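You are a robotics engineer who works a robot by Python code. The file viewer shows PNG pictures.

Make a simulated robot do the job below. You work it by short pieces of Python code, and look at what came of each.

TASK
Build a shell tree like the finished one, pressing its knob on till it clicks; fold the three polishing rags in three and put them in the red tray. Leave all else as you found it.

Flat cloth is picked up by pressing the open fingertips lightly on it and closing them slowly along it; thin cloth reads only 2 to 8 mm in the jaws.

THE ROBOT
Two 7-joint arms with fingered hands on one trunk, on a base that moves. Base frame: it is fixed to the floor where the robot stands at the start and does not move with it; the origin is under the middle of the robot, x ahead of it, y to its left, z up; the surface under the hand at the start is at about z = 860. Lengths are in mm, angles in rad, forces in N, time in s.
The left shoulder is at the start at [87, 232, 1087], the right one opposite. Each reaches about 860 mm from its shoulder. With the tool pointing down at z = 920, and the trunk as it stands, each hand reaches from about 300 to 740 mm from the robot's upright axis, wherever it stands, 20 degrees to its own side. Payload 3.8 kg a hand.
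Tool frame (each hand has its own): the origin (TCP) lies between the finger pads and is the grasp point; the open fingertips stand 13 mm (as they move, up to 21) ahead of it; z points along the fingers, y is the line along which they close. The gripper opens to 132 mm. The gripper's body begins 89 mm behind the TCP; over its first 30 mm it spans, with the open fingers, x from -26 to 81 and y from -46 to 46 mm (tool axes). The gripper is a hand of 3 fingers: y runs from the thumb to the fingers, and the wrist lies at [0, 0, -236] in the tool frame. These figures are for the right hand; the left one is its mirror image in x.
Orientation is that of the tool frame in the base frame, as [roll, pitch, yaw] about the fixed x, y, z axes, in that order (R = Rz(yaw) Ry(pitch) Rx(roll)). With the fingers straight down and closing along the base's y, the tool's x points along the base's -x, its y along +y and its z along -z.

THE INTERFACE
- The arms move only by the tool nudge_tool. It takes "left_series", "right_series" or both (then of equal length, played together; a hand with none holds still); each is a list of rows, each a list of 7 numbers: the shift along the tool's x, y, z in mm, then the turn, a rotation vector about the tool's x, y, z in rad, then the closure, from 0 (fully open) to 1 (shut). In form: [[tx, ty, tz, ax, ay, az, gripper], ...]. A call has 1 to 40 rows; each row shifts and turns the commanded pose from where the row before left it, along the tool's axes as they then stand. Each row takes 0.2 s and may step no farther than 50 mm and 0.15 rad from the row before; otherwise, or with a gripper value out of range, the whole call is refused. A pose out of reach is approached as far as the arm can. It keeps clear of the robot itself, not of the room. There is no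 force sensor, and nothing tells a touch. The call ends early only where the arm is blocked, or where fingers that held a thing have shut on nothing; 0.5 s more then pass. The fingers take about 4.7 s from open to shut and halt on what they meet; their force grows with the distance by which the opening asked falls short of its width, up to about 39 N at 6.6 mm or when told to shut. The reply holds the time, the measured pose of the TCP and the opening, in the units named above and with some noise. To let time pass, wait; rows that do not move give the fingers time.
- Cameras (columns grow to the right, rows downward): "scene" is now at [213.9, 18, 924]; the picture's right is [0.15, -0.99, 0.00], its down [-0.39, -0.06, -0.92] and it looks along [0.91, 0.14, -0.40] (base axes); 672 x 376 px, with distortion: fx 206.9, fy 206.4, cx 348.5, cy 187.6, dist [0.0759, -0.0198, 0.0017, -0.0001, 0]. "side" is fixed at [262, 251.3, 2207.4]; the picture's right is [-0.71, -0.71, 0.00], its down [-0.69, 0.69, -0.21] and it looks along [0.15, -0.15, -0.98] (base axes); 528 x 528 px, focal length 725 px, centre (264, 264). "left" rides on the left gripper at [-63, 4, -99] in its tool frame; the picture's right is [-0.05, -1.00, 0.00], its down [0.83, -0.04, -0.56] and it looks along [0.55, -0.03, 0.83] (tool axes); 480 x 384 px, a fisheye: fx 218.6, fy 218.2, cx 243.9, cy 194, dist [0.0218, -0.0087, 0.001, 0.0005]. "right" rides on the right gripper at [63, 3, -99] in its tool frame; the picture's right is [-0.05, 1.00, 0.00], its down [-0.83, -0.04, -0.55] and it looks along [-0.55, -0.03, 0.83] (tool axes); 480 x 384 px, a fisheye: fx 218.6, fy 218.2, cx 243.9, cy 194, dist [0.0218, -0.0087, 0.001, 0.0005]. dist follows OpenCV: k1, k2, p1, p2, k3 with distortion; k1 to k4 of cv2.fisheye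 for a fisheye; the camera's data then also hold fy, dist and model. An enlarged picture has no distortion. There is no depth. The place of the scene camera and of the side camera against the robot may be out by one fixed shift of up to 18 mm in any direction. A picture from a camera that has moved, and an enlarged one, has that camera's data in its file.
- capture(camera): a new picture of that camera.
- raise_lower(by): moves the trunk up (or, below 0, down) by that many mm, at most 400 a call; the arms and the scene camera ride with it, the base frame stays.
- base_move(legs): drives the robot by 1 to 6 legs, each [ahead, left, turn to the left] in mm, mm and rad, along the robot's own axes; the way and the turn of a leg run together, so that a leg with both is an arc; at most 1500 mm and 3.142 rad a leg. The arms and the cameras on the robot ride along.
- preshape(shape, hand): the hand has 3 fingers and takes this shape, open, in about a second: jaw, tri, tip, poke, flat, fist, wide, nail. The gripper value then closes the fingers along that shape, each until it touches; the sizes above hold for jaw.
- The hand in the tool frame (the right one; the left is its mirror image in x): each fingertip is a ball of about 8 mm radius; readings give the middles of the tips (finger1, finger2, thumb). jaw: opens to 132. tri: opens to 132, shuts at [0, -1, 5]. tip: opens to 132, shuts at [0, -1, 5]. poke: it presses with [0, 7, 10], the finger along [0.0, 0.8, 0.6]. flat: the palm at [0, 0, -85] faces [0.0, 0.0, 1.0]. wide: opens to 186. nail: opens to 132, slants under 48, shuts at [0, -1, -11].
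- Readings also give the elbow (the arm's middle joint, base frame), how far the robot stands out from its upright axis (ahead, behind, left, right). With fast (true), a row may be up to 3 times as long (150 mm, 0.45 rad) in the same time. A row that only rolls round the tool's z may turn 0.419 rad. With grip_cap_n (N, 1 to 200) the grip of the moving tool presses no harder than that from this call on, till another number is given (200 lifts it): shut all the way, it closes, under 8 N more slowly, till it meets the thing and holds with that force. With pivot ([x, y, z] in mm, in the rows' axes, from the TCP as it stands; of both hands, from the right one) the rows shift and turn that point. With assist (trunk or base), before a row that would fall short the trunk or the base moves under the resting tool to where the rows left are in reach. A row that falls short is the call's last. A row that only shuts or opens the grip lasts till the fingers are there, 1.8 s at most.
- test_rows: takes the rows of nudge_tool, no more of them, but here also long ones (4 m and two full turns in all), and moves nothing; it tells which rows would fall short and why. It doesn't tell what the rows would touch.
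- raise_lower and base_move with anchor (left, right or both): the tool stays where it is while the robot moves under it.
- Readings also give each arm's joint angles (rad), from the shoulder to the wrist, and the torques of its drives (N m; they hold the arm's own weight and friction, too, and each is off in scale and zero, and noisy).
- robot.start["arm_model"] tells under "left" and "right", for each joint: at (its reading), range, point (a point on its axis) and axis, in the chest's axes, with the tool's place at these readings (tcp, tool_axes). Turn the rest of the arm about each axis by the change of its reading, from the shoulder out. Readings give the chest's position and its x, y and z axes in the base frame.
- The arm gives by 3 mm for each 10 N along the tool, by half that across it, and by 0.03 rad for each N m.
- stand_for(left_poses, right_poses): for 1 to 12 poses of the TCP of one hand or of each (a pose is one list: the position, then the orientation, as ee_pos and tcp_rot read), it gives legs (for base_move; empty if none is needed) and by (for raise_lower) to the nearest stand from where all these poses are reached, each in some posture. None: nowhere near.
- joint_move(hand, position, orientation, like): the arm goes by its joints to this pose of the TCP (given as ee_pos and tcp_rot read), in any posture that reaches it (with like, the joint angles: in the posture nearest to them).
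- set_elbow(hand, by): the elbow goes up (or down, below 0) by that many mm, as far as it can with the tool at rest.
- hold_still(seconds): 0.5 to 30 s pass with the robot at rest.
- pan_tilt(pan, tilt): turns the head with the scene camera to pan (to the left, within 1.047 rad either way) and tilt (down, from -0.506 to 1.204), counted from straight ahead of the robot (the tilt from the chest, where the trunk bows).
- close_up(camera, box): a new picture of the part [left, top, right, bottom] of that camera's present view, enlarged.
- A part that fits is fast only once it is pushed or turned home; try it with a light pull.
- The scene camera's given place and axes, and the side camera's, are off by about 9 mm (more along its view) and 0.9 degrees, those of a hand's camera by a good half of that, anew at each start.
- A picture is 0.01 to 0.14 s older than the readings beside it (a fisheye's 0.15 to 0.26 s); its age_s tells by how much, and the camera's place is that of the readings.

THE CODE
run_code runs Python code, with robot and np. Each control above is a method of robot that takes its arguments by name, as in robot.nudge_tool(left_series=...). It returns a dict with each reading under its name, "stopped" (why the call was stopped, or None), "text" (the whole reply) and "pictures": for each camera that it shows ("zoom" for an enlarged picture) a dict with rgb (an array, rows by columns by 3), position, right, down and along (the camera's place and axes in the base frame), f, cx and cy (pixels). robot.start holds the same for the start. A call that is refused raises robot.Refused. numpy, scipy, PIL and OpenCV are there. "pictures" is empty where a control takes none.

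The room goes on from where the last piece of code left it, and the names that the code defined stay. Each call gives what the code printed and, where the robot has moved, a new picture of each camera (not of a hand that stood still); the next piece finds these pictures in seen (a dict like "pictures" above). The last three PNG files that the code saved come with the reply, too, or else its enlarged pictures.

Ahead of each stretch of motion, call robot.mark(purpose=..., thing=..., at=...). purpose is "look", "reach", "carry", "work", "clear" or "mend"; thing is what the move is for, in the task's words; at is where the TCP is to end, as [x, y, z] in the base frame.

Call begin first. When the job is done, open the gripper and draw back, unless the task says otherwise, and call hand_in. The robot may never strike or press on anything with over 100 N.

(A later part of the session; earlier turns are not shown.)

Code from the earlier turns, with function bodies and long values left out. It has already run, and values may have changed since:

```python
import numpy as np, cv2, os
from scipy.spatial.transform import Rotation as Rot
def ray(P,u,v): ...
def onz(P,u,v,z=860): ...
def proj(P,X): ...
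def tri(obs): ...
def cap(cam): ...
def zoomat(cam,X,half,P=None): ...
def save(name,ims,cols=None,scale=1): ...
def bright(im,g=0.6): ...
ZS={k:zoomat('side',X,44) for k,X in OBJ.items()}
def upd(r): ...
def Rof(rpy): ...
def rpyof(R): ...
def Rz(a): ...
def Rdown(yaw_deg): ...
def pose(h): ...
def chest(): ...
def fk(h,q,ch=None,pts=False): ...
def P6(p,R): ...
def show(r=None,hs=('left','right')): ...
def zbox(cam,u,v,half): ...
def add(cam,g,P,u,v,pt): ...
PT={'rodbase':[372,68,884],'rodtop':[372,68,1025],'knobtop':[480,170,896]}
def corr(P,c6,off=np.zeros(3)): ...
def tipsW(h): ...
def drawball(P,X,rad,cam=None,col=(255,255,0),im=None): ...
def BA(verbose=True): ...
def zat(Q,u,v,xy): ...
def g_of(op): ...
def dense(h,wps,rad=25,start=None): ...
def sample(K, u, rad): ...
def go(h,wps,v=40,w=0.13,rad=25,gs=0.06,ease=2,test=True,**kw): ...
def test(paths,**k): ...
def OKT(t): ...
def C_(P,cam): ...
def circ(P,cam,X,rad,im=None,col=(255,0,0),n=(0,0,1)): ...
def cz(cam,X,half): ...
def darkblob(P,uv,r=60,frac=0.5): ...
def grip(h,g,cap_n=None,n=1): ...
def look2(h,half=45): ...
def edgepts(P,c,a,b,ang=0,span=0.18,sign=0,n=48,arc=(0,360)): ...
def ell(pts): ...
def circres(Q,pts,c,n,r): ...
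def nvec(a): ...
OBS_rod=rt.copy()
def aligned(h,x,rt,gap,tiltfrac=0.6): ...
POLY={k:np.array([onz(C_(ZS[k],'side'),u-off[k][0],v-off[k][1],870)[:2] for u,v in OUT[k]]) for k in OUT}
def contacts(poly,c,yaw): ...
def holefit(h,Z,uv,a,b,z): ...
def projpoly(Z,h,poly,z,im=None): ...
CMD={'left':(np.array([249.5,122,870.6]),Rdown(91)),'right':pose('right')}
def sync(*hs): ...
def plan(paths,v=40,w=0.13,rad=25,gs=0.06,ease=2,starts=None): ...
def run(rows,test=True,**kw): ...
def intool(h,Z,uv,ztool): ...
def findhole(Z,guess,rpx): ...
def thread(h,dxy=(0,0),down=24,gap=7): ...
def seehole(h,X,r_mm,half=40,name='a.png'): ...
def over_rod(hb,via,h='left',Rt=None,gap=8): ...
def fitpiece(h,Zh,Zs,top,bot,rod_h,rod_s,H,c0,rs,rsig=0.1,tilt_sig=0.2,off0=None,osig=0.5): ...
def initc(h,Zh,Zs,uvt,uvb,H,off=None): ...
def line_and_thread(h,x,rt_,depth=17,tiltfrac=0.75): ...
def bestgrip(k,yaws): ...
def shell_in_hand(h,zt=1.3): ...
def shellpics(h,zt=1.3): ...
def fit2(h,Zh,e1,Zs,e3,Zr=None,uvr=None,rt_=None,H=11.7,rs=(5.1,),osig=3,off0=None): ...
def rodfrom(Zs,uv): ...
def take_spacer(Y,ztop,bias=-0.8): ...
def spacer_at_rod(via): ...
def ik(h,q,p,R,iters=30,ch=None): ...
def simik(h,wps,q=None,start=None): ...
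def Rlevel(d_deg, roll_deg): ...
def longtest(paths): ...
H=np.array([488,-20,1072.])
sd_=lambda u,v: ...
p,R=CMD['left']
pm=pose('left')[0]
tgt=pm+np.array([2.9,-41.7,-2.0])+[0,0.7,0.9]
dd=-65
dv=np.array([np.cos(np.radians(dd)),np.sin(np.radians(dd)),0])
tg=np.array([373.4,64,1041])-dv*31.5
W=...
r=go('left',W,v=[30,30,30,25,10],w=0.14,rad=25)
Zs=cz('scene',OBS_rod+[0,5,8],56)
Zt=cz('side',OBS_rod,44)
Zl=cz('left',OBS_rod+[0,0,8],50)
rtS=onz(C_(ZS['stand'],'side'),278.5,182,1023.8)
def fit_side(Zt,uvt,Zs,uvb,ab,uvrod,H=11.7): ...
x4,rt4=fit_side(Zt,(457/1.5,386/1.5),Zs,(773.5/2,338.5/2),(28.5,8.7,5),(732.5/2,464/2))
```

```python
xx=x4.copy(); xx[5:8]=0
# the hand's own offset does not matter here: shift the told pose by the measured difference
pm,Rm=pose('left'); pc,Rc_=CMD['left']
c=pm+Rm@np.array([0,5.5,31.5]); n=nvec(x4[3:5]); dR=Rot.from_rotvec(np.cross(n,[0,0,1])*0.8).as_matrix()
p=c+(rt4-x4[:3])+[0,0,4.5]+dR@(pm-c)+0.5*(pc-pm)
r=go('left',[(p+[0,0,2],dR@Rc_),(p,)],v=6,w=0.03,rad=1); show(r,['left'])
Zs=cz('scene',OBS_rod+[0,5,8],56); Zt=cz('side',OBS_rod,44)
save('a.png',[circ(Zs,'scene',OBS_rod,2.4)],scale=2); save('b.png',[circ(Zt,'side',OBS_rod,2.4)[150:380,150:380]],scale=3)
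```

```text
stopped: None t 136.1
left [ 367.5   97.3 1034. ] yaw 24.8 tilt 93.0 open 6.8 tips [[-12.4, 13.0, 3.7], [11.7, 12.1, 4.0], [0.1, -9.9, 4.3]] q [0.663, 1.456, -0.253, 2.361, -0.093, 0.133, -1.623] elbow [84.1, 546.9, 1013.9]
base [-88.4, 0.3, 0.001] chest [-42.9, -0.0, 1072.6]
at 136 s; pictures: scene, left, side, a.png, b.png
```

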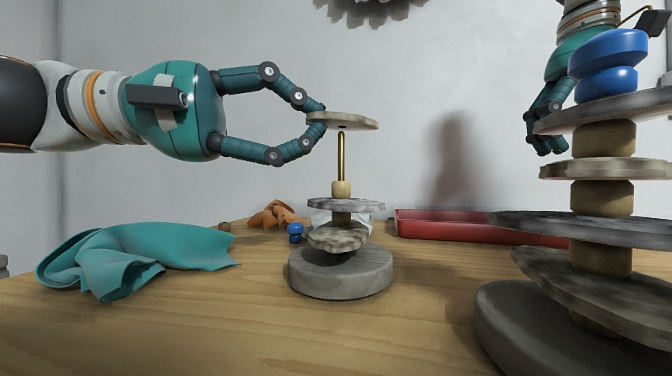

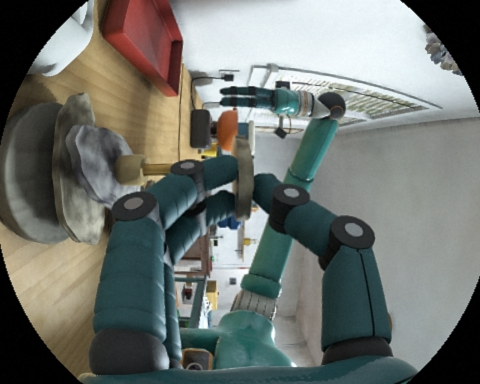

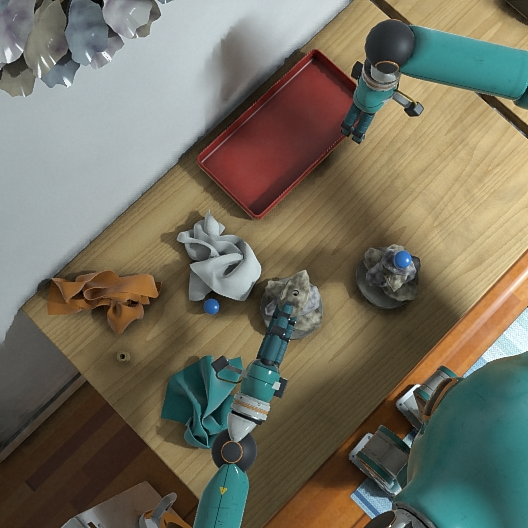

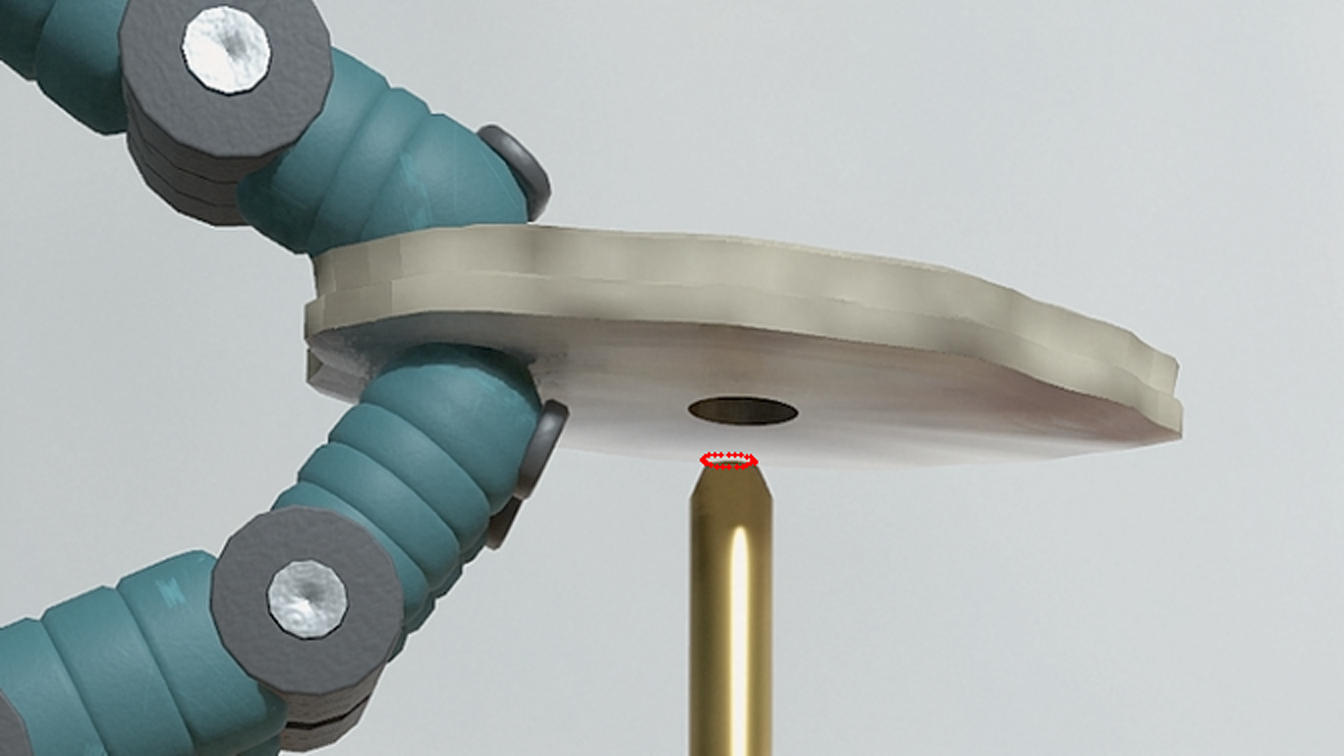

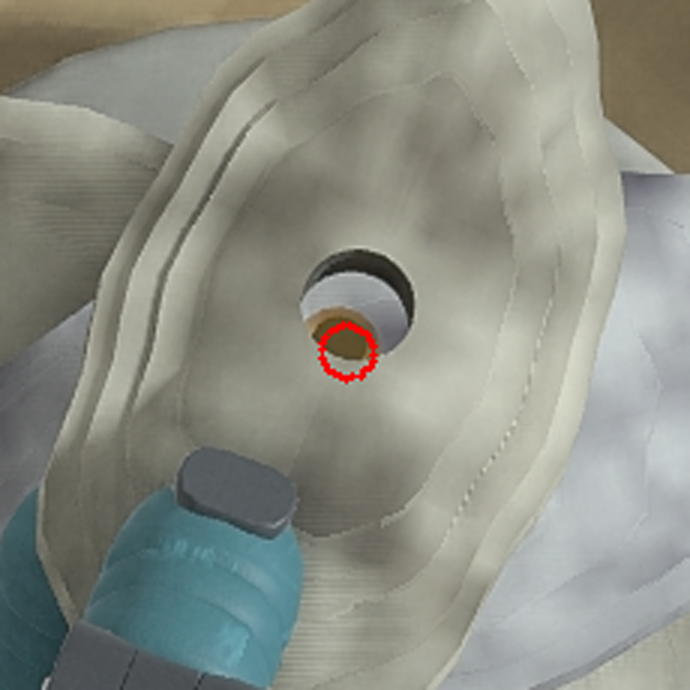

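```python
p,R=CMD['left']; q=p+[-0.1,0.9,0]
r=go('left',[(q+[0,0,-2],R),(q+[0,0,-22],)],v=6,rad=2); show(r,['left'])
Zs=cz('scene',OBS_rod+[0,10,-15],70); Zt=cz('side',OBS_rod,44)
save('a.png',[bright(Zs),bright(Zt)[150:380,150:380]],scale=1.2)
```

```text
stopped: None t 137.6
left [ 367.1   98.  1011.4] yaw 24.8 tilt 92.9 open 6.8 tips [[-12.4, 13.0, 3.7], [11.7, 12.1, 4.0], [0.1, -9.9, 4.3]] q [0.627, 1.408, -0.276, 2.346, -0.133, 0.15, -1.66] elbow [80.1, 545.0, 995.8]
base [-88.4, 0.3, 0.001] chest [-43.0, 0.1, 1072.6]
at 138 s; pictures: scene, left, side, a.png
```

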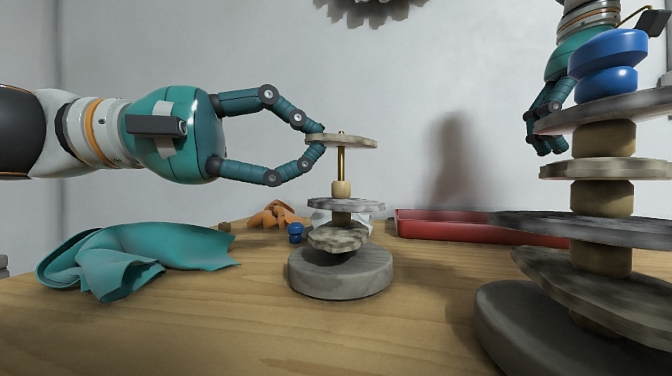

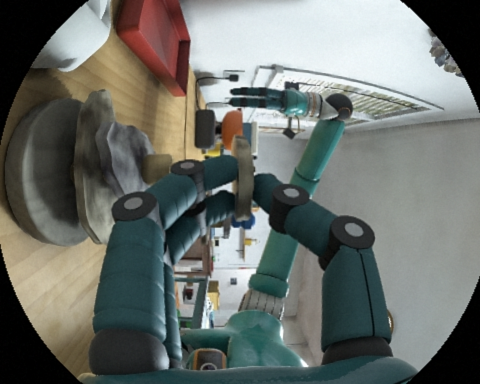

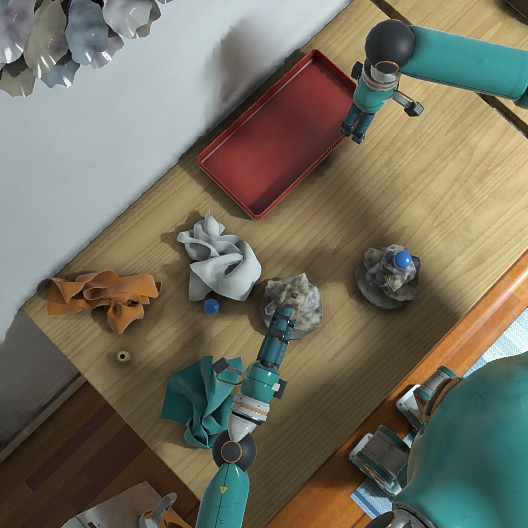

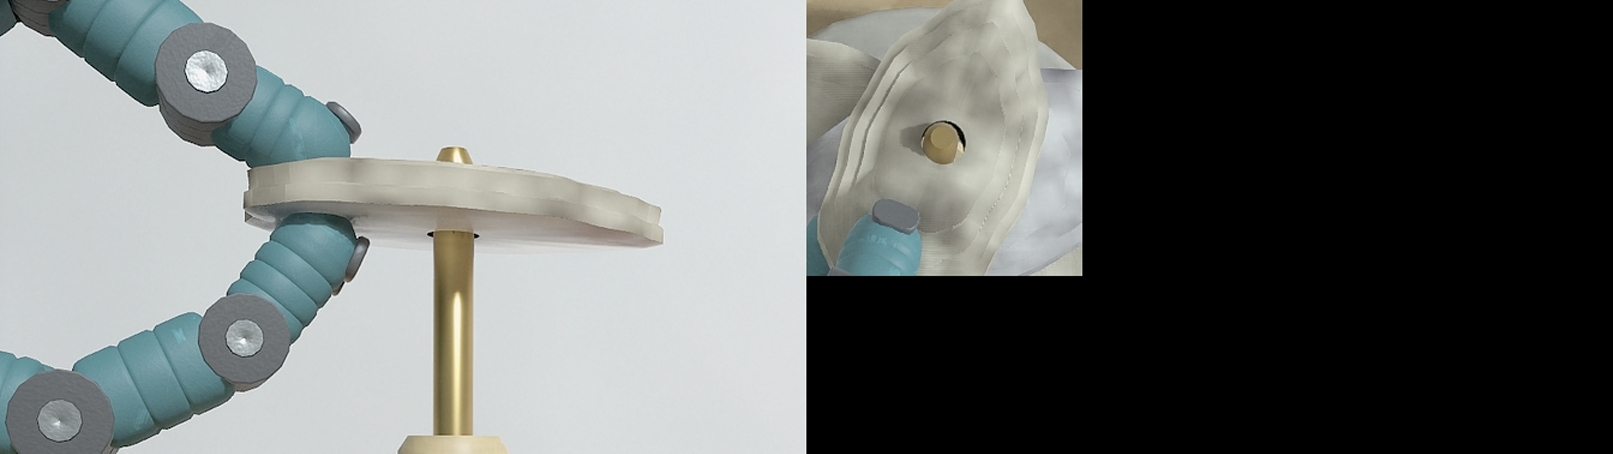

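```python
p,R=CMD['left']
r=go('left',[(p+[0,0,-23],)],v=10)
robot.mark(purpose='clear', thing='third shell on the rod', at=[float(v) for v in p+[-12,40,-23]])
r=grip('left',g_of(24))
p,R=CMD['left']
r=go('left',[(p+[-6,32,0],)],v=12); show(r,['left'])
Zs=cz('scene',OBS_rod+[0,10,-45],90); save('a.png',[bright(Zs)],scale=1.5)
p,R=CMD['left']
W=[(p+[10,35,12],None,g_of(30)),([455,225,1010],Rot.from_matrix([Rdown(0),R]).mean().as_matrix(),g_of(42)),([525,330,970],Rdown(0),g_of(46)),([531.5,341.5,922],)]
simik('left',W)
```

```text
stopped: None t 141.6
left [360.5 130.6 989.2] yaw 25.0 tilt 92.9 open 23.5 tips [[-12.2, 20.2, 4.7], [11.8, 20.2, 5.8], [0.0, -22.3, 4.7]] q [0.414, 1.396, -0.129, 2.304, -0.07, 0.279, -1.777] elbow [45.0, 552.0, 988.9]
base [-88.4, 0.3, 0.001] chest [-43.0, -0.2, 1071.9]
   [0.31, 1.43, 0.01, 2.22, -0.03, 0.41, -1.76] err 0.000 elbow [  31.2  556.9 1002.6]
   [1.43, 1.58, -0.65, 1.75, -0.91, 1.15, -0.86] err 0.000 elbow [ 145.5  525.  1103.4]
   [1.93, 1.2, -1.07, 1.2, -1.53, 1.84, -1.1] err 0.000 elbow [ 255.6  432.6 1126.4]
   [1.84, 1.2, -1.06, 1.21, -1.56, 1.75, -1.13] err 0.000 elbow [ 254.   438.8 1103.7]
at 142 s; pictures: scene, left, side, a.png
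```

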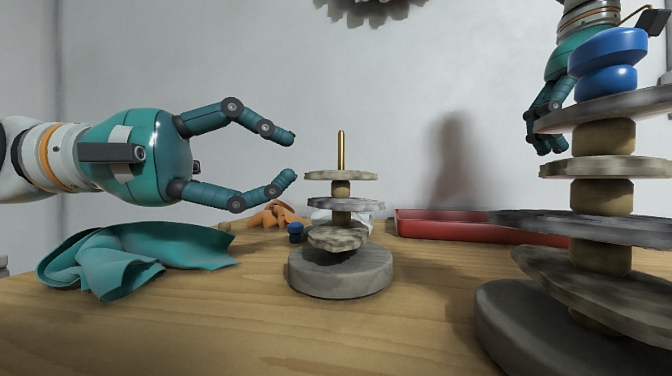

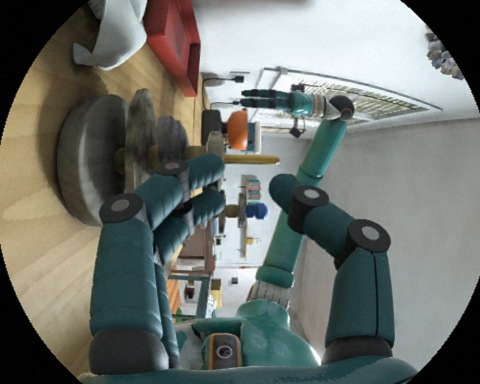

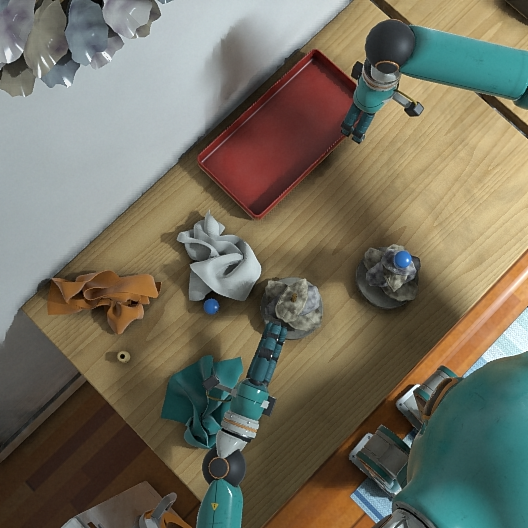

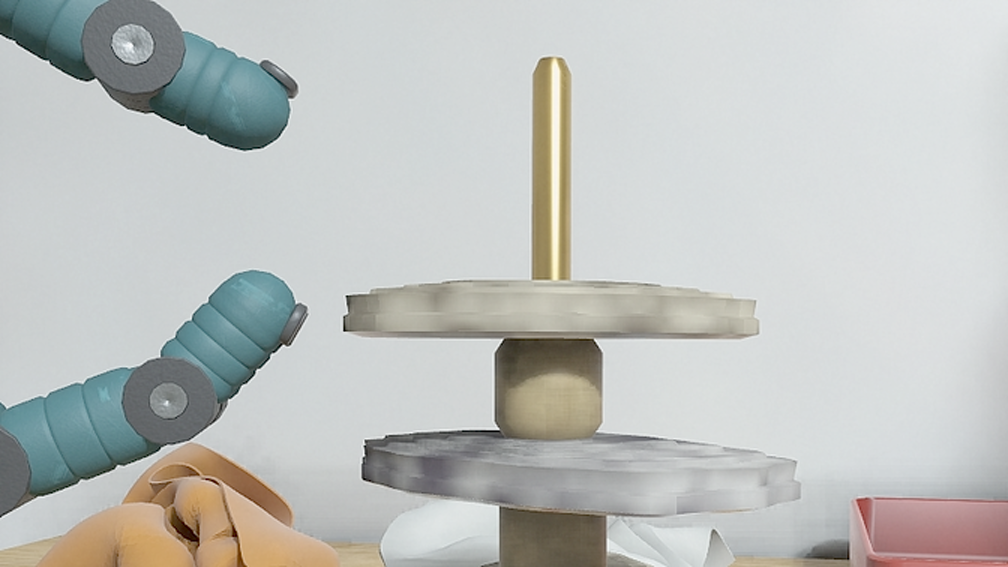

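```python
robot.mark(purpose='reach', thing='fourth spacer', at=[531.5,341.5,878])
r=go('left',W,w=0.14,rad=40); show(r,['left'])
Y3,Z,uv=seehole('left',PT['sp3'],4.64,name='b.png')
assert np.linalg.norm(Y3-PT['sp3'])<7
ht=take_spacer(Y3+[0.3,0,0],882.8,bias=-0.3)
```

```text
stopped: None t 145.4
left [531.7 340.6 922. ] yaw -0.2 tilt 0.5 open 43.5 tips [[-12.5, 30.8, 6.0], [12.1, 31.8, 5.0], [0.0, -32.6, 5.5]] q [1.812, 1.18, -1.009, 1.197, -1.599, 1.785, -1.136] elbow [257.0, 436.1, 1097.9]
base [-88.4, 0.3, 0.001] chest [-42.9, -0.2, 1071.8]
hole seen at [535.  342.5 882.1] radius 4.49  height by size 877.5
stopped: None t 148.7
left [535.1 340.1 878.9] yaw -0.2 tilt 0.4 open 9.2 tips [[-11.4, 9.1, 4.3], [11.6, 17.5, 6.1], [0.6, -13.3, 4.1]] q [1.74, 1.164, -1.021, 1.206, -1.618, 1.705, -1.134] elbow [255.9, 437.9, 1079.0]
base [-88.4, 0.3, 0.001] chest [-43.0, -0.1, 1071.9]
hole top in tool [ 3.1  3.  -3.9] (array([208.7, 275.5]), 54.14937210083008, 68.50540161132812, 94.32286071777344)
at 149 s; pictures: scene, left, side, b.png, c.png
```

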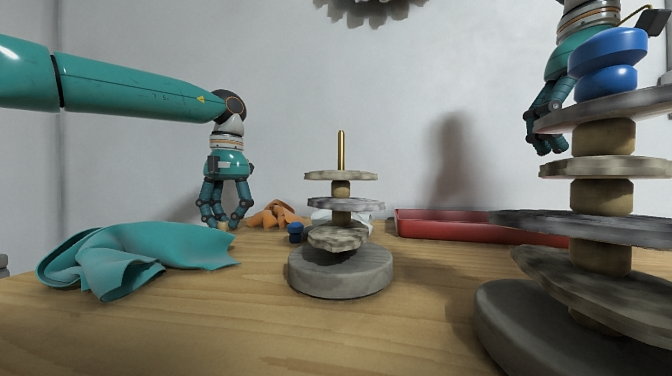

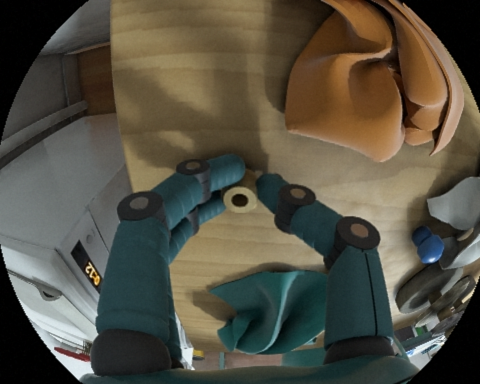

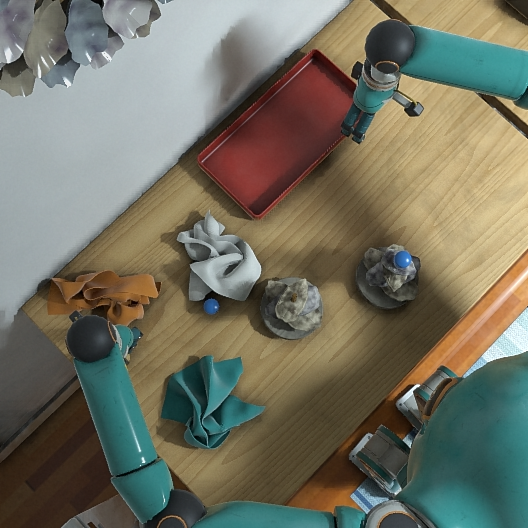

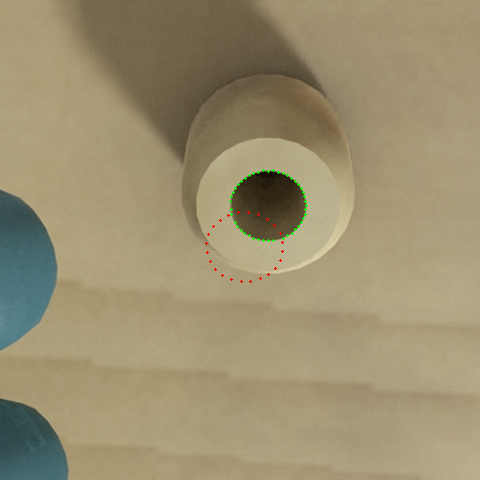

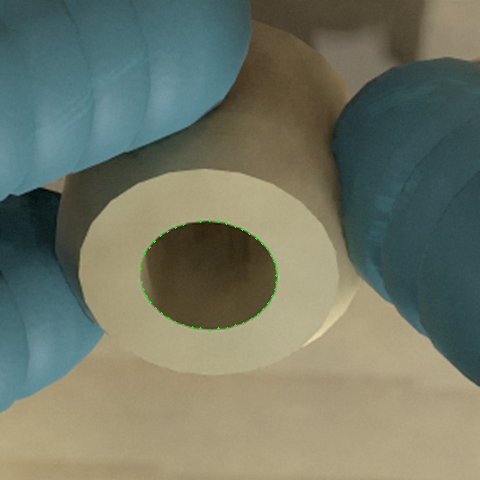

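```python
robot.mark(purpose='carry', thing='fourth spacer onto the rod', at=[379,60,998])
def spacer_at_rod(via,gap=9):
    Zh,Zs=over_rod(ht+[0,0,19.25],via,gap=gap)
    p,R=pose('left'); X=p+R@ht; Q=C_(Zh,'left'); u0=proj(Q,X); a=np.linalg.norm(proj(Q,X+4.64*Q['right'])-u0)
    c=findhole(Zh,u0,a); e1=edgepts(Zh,c,a,a*.8,sign=1); c=ell(e1)[0]; e2=edgepts(Zh,c+[0,-0.045*a],ell(e1)[2]*1.9,ell(e1)[1]*1.9,span=.07)
    return Zh,Zs,e1,e2
Zh,Zs,e1,e2=spacer_at_rod([([533,336,940],),([450,190,1075],)],gap=42)
print(ell(e1),ell(e2))
```

```text
left measured - commanded [-1.2 -0.8 -0.5] ang 0.008
stopped: None t 152.5
left [ 377.8   58.2 1083.8] yaw -0.3 tilt 0.4 open 9.5 tips [[-11.4, 9.1, 4.3], [11.6, 17.5, 6.1], [0.6, -13.3, 4.1]] q [2.48, 0.934, -1.358, 1.599, -1.056, 1.77, -0.309] elbow [268.1, 325.9, 1248.0]
base [-88.4, 0.3, 0.001] chest [-43.2, -0.2, 1072.9]
(array([220.8, 379.1]), 30.82600212097168, 39.4937629699707, 91.93199920654297) (array([220.9, 377.2]), 58.69952392578125, 75.13217163085938, 91.926025390625)
at 153 s; pictures: scene, left, side, a.png, b.png
```

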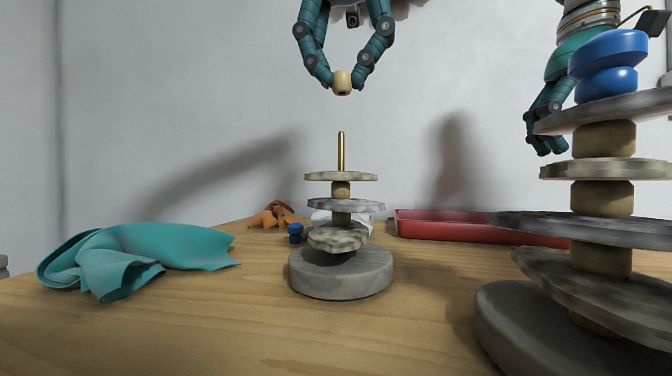

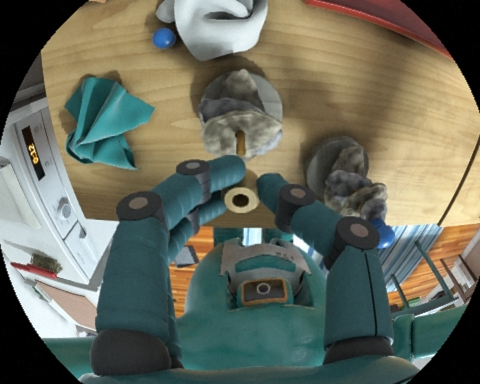

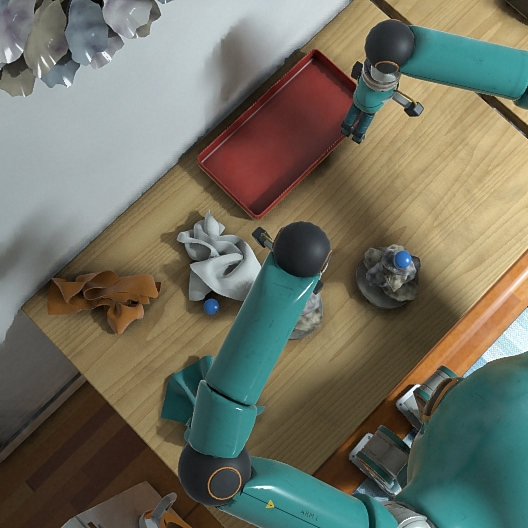

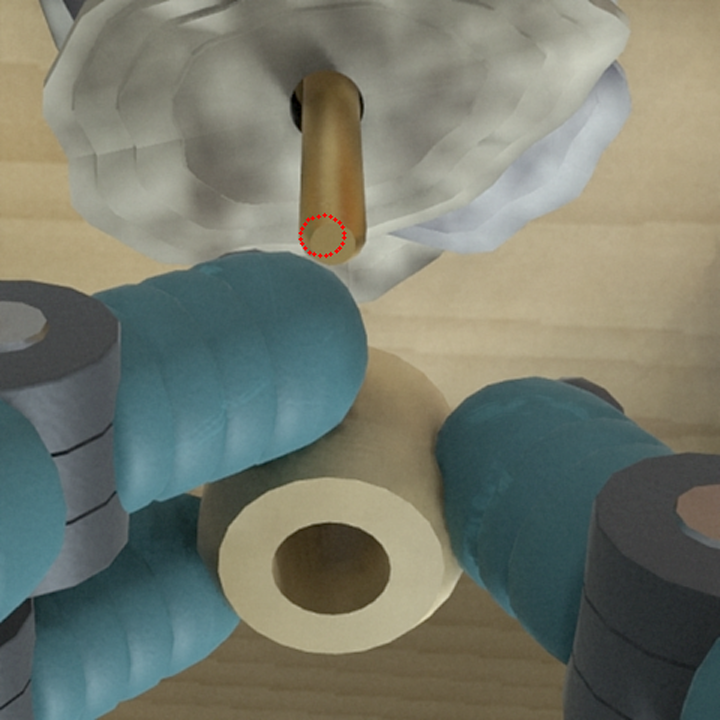

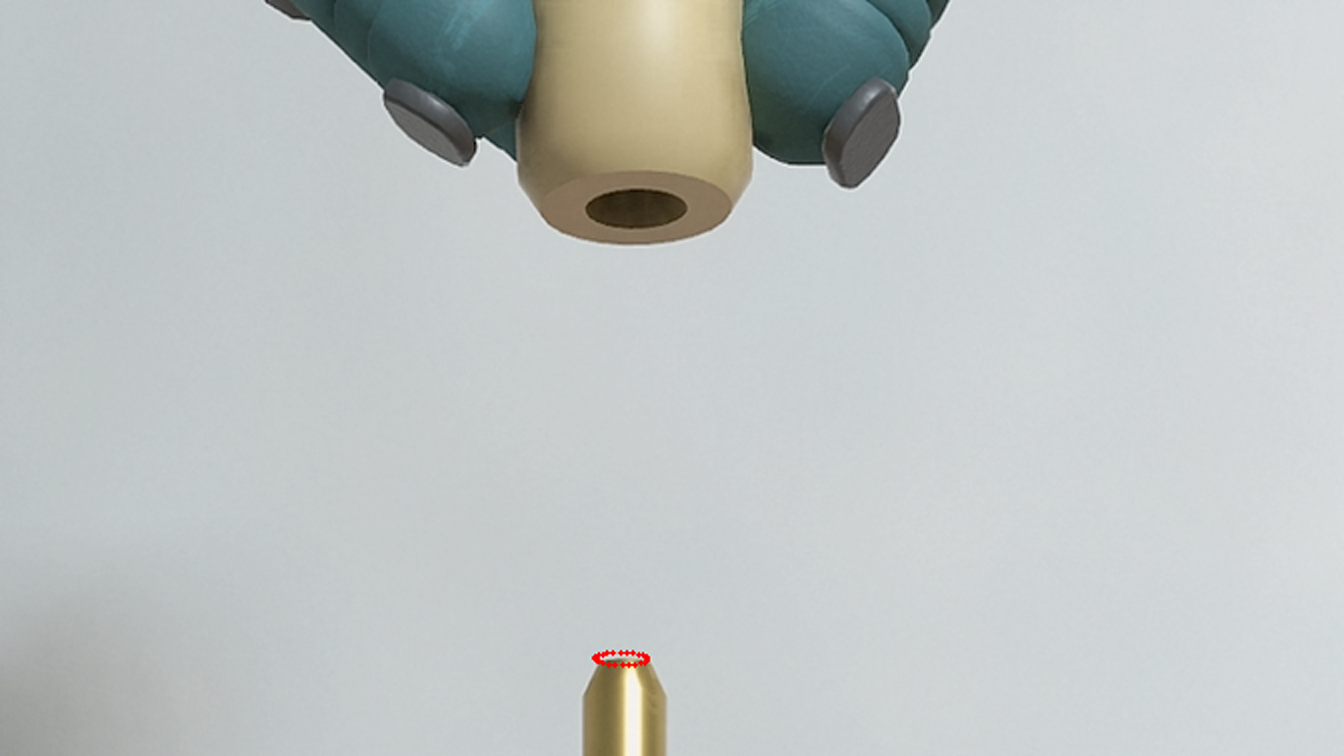

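```python
e3=edgepts(Zs,np.array([636,208.5])/2,25,10,sign=1)
c0=initc('left',Zh,Zs,ell(e2)[0],ell(e3)[0],19.25)
x2,rt2=fitpiece('left',Zh,Zs,[(e1,0),(e2,1)],[(e3,0)],(332.5/1.5,243/1.5),(624.5/2,661/2),19.25,c0,[4.64,8.82],osig=1.0)
assert np.abs((rt2-x2[:3])[:2]).max()<4 and np.abs(x2[3:5]).max()<0.09
p,R=aligned('left',x2,rt2,4,0.75); print(p)
r=go('left',[(p+[0,0,10],R),(p,)],v=[14,8],rad=4); show(r,['left'])
Zh,Zs=look2('left',50); save('b.png',[circ(Zs,'scene',rt2,2.4)],scale=2)
```

```text
triangulated [ 370.9   64.2 1063.9] [0.2, 0.2]
bottom centre [373.44, 64.62, 1064.91] axis tilt deg (x,y) [-2.7  1.6] hand off [-1.6  4.5 -3.3] H 19.4 radii [4.63, 8.8] cost 6.4
rod top [373.38, 65.51, 1023.77] rod - piece [-0.06, 0.89, -41.14]
[ 378.3   58.8 1046.5]
stopped: None t 154.1
left [ 377.3   58.4 1045.5] yaw -0.3 tilt 2.9 open 8.2 tips [[-12.4, 9.6, 5.0], [11.6, 17.5, 6.1], [0.6, -13.3, 4.1]] q [2.419, 0.92, -1.379, 1.641, -1.082, 1.737, -0.291] elbow [277.9, 325.0, 1231.0]
base [-88.4, 0.3, 0.001] chest [-43.2, -0.1, 1073.0]
at 154 s; pictures: scene, left, side, b.png
```

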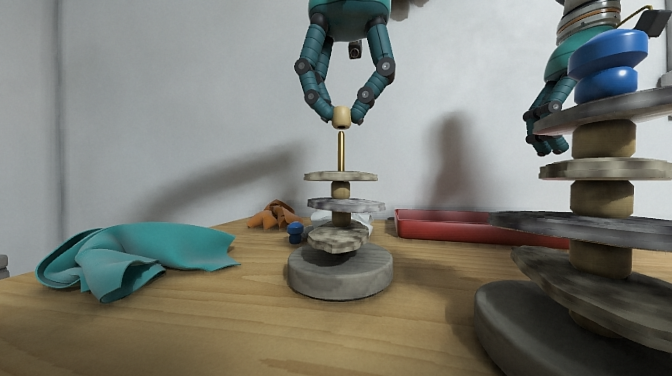

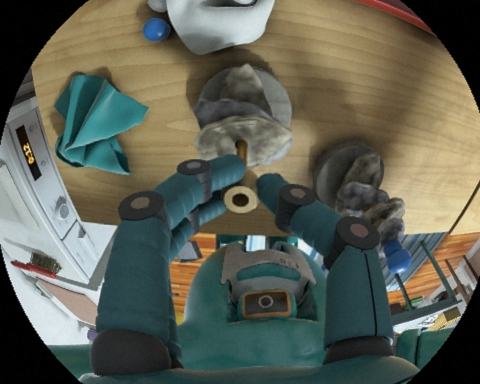

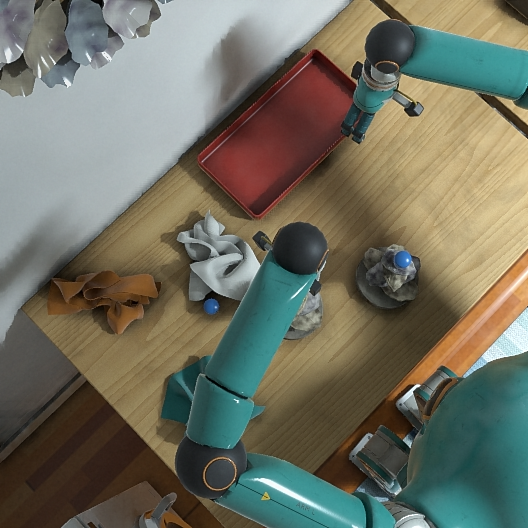

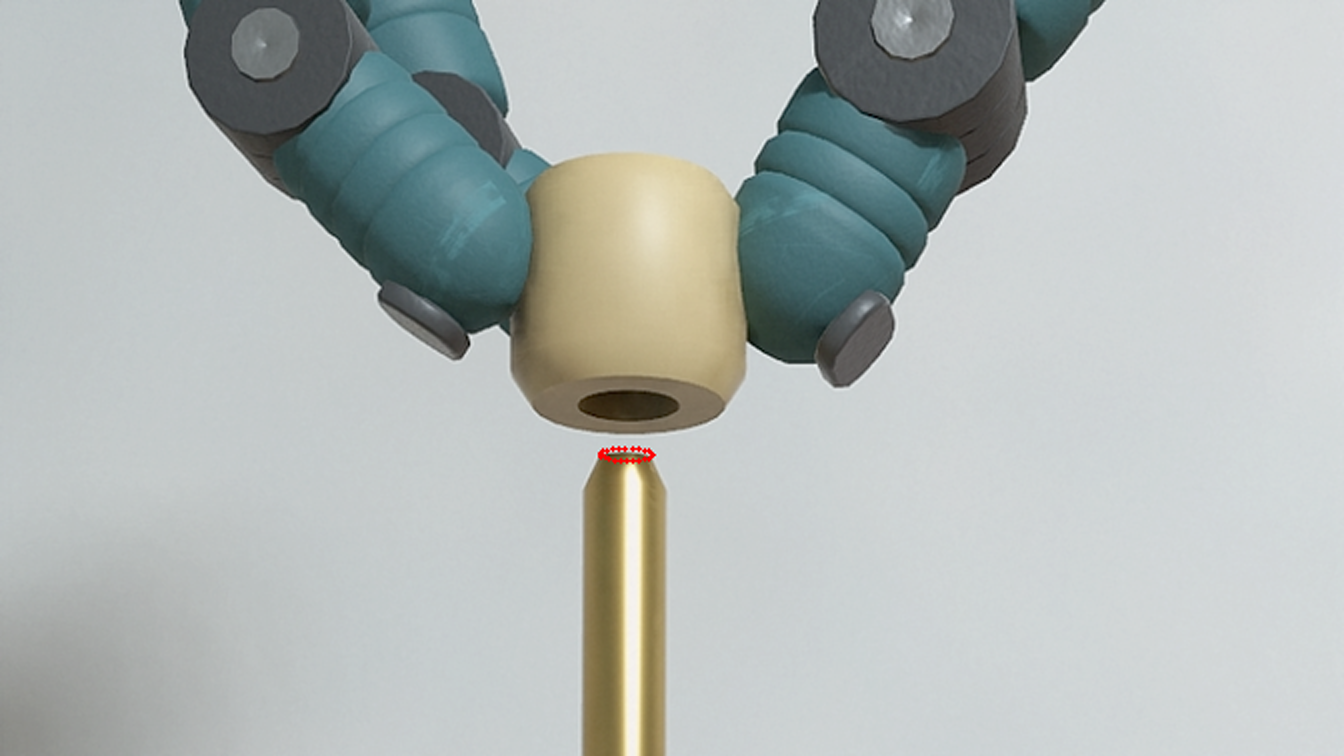

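```python
thread('left',(0.7,0.4),22,gap=4)
```

```text
stopped: None t 155.6
left [ 378.4   58.5 1023.5] yaw -0.4 tilt 2.9 open 8.2 tips [[-12.4, 9.6, 5.0], [11.6, 17.5, 6.1], [0.6, -13.3, 4.1]] q [2.382, 0.925, -1.389, 1.677, -1.112, 1.698, -0.279] elbow [282.0, 327.9, 1221.0]
base [-88.4, 0.3, 0.001] chest [-43.1, -0.1, 1072.9]
at 156 s; pictures: scene, left, side, a.png
```

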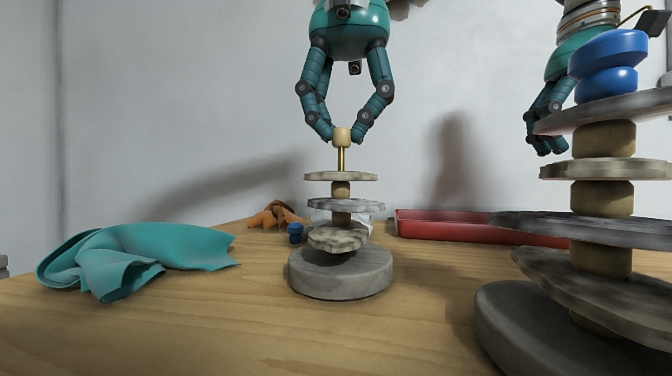

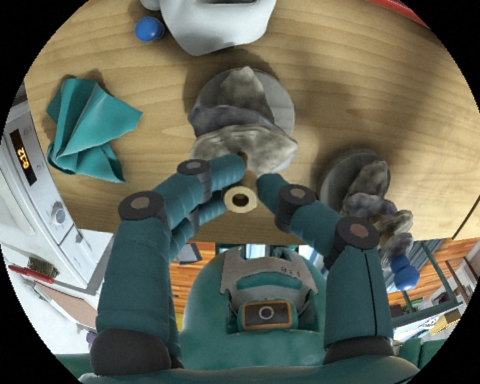

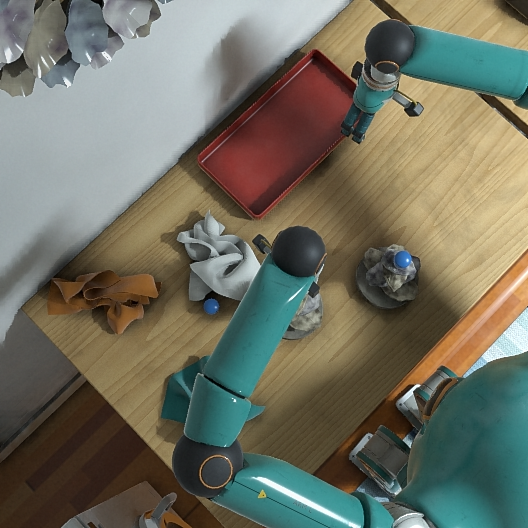

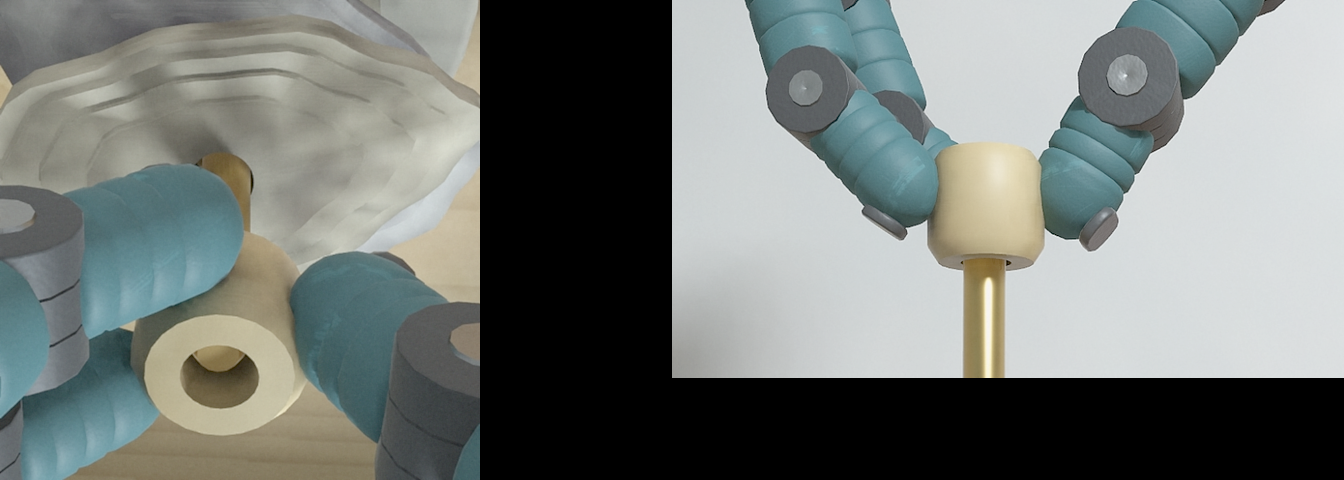

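```python
p,R=CMD['left']
r=go('left',[([p[0],p[1],1000],)],v=12)
robot.mark(purpose='clear', thing='fourth spacer on the rod', at=[400,200,1010])
r=grip('left',g_of(50))
r=go('left',[([p[0]+2,p[1]+2,1046],),([396,150,1046],Rdown(-15)),([398,205,1010],Rdown(-30),g_of(54))],rad=30); show(r)
ZD=cz('side',PT['D'],44); ZD2=cz('right',PT['D'],35)
save('a.png',[ZD['rgb'][140:390,140:390]],scale=4); save('b.png',[ZD2],scale=2)
```

```text
stopped: None t 160.4
left [ 397.7  204.5 1010. ] yaw -30.2 tilt 0.3 open 52.4 tips [[-11.6, 34.5, 4.4], [12.1, 34.0, 4.1], [0.3, -35.0, 3.3]] q [2.225, 1.311, -1.311, 1.819, -1.201, 1.731, -1.056] elbow [227.0, 441.8, 1188.9]
right [ 509.8 -250.  1020. ] yaw 10.1 tilt 0.1 open 63.9 tips [[12.7, 38.9, 4.9], [-12.8, 40.0, 5.1], [0.5, -41.1, 5.2]] q [2.323, 1.148, -1.543, 1.265, 1.915, -1.716, -1.127] elbow [255.0, -398.0, 1202.9]
base [-88.4, 0.3, 0.001] chest [-43.1, 0.0, 1071.7]
at 160 s; pictures: scene, left, side, a.png, b.png
```

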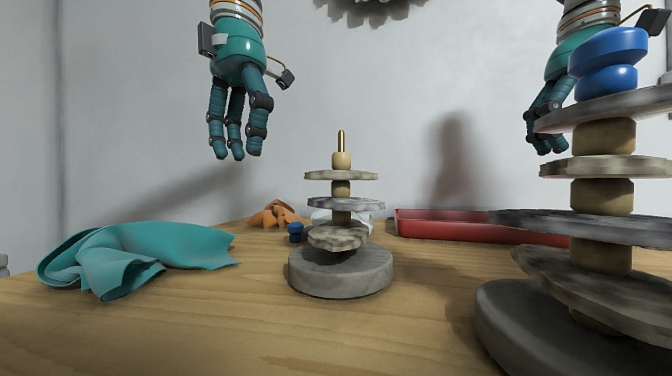

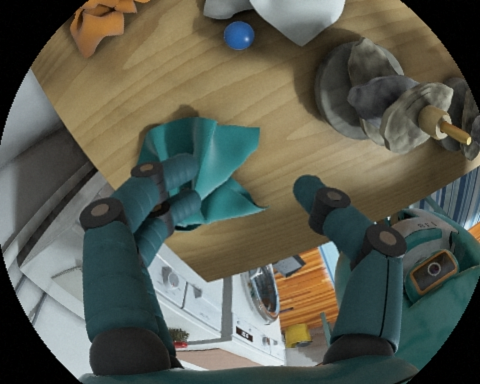

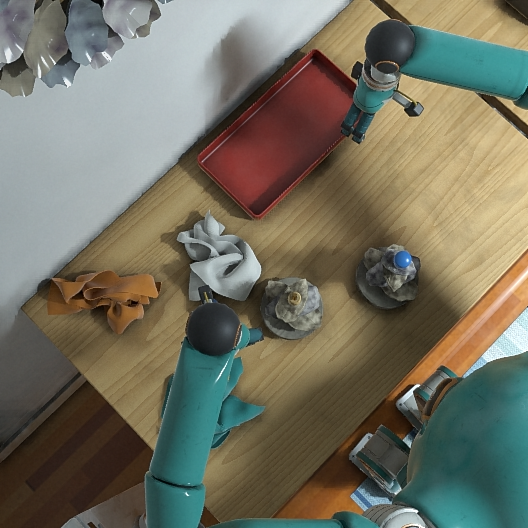

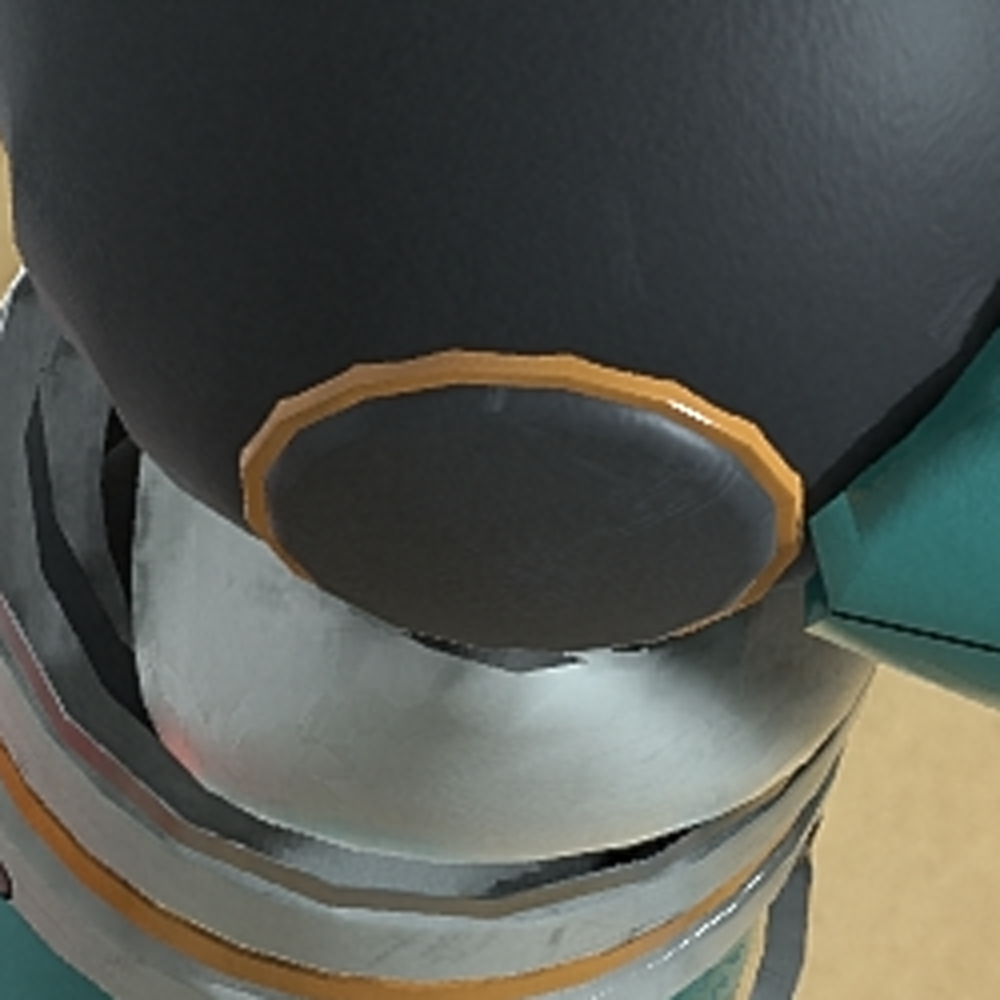

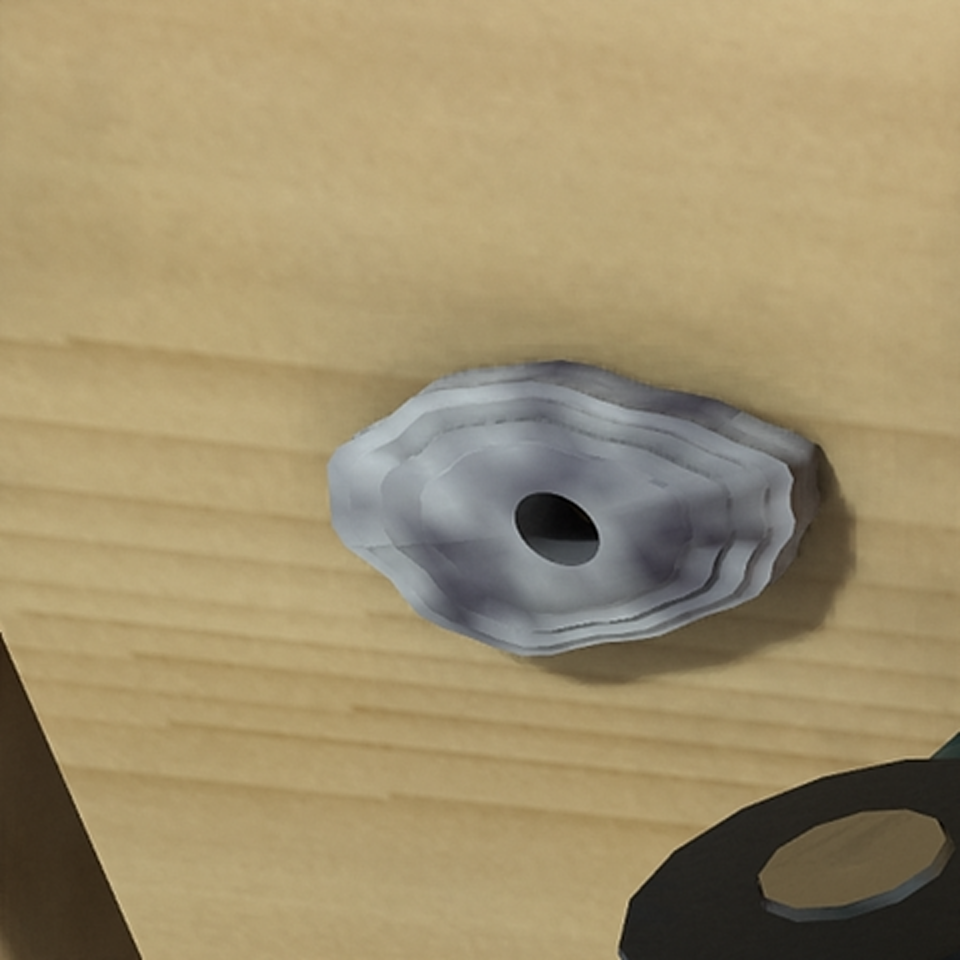

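```python
o=[(330,462),(360,433),(408,398),(455,388),(530,380),(572,389),(628,412),(690,421),(740,445),(785,460),(793,475),(788,497),(795,525),(776,560),(768,590),(740,600),(660,635),(560,654),(520,653),(470,640),(418,613),(390,578),(350,550),(332,528)]
Q=C_(ZD2,'right'); hD=onz(Q,557/2,529/2,874.3); pl=np.array([onz(Q,u/2,v/2,871.5)[:2] for u,v in o])-hD[:2]
print(hD); print(pl.round(1).tolist()); POLY['D']=pl+PT['D'][:2]
for y in range(-110,-68,5): print(y,np.array(contacts(POLY['D'],PT['D'][:2],y)).round(1).tolist(),y+180,np.array(contacts(POLY['D'],PT['D'][:2],y+180)).round(1).tolist())
for dx in (0,15,30):
    print(dx,robot.stand_for(right_poses=[P6([584-85+dx,-415,870],Rdown(-90)),P6([584-85+dx,-415,930],Rdown(-90)),P6([373-85+dx,68,1050],Rdown(14))])['text'])
```

```text
[ 584.9 -414.8  874.3]
[[-4.4, -28.8], [-9.0, -23.8], [-14.7, -16.4], [-16.8, -10.2], [-19.2, -0.5], [-18.6, 4.5], [-16.4, 10.9], [-16.2, 18.5], [-13.7, 24.2], [-12.4, 29.6], [-10.4, 30.3], [-7.1, 29.1], [-3.2, 29.4], [2.4, 26.1], [7.1, 24.2], [9.1, 20.3], [16.0, 8.5], [20.8, -5.7], [21.4, -11.1], [20.2, -17.4], [16.8, -23.4], [11.9, -25.7], [8.3, -29.8], [5.3, -31.3]]
-110 [[23.5, -38.6], [32.6, 9.7], [-27.1, 0.3]] 70 [[24.2, -32.9], [29.5, 1.4], [-31.3, 23.2]]
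-105 [[23.1, -32.9], [32.0, 2.8], [-27.2, -3.5]] 75 [[23.9, -29.4], [28.3, -11.8], [-30.1, 20.5]]
-100 [[22.9, -28.6], [30.9, 0.7], [-27.1, 4.0]] 80 [[24.0, -23.3], [26.8, -8.0], [-29.2, 15.6]]
-95 [[23.0, -23.5], [30.0, 6.1], [-27.0, -1.2]] 85 [[24.2, -18.4], [25.5, -3.1], [-28.3, 23.6]]
-90 [[23.2, -26.1], [29.3, 6.2], [-27.2, -3.6]] 90 [[24.6, -13.3], [24.5, 18.7], [-27.3, 18.4]]
-85 [[23.2, -25.2], [28.3, -1.0], [-27.1, 8.4]] 95 [[25.1, -13.7], [24.3, 24.3], [-26.6, 14.9]]
-80 [[23.4, -21.3], [27.3, 4.1], [-26.8, 4.3]] 100 [[25.7, -9.5], [24.3, 29.2], [-26.2, 7.9]]
-75 [[23.7, -14.7], [26.6, 7.8], [-26.8, -1.7]] 105 [[26.5, -4.3], [24.3, 20.8], [-25.9, 3.1]]
-70 [[24.3, -10.4], [25.6, 1.8], [-26.9, -5.9]] 110 [[27.3, -11.5], [24.2, 26.3], [-25.9, -1.8]]
0 legs: [[75.0, 0.0, 0.0]]
by: 0.0
15 legs: [[75.0, 0.0, 0.0]]
by: 0.0
30 legs: [[75.0, 0.0, 0.0]]
by: 0.0
at 160 s; pictures: scene, side
```

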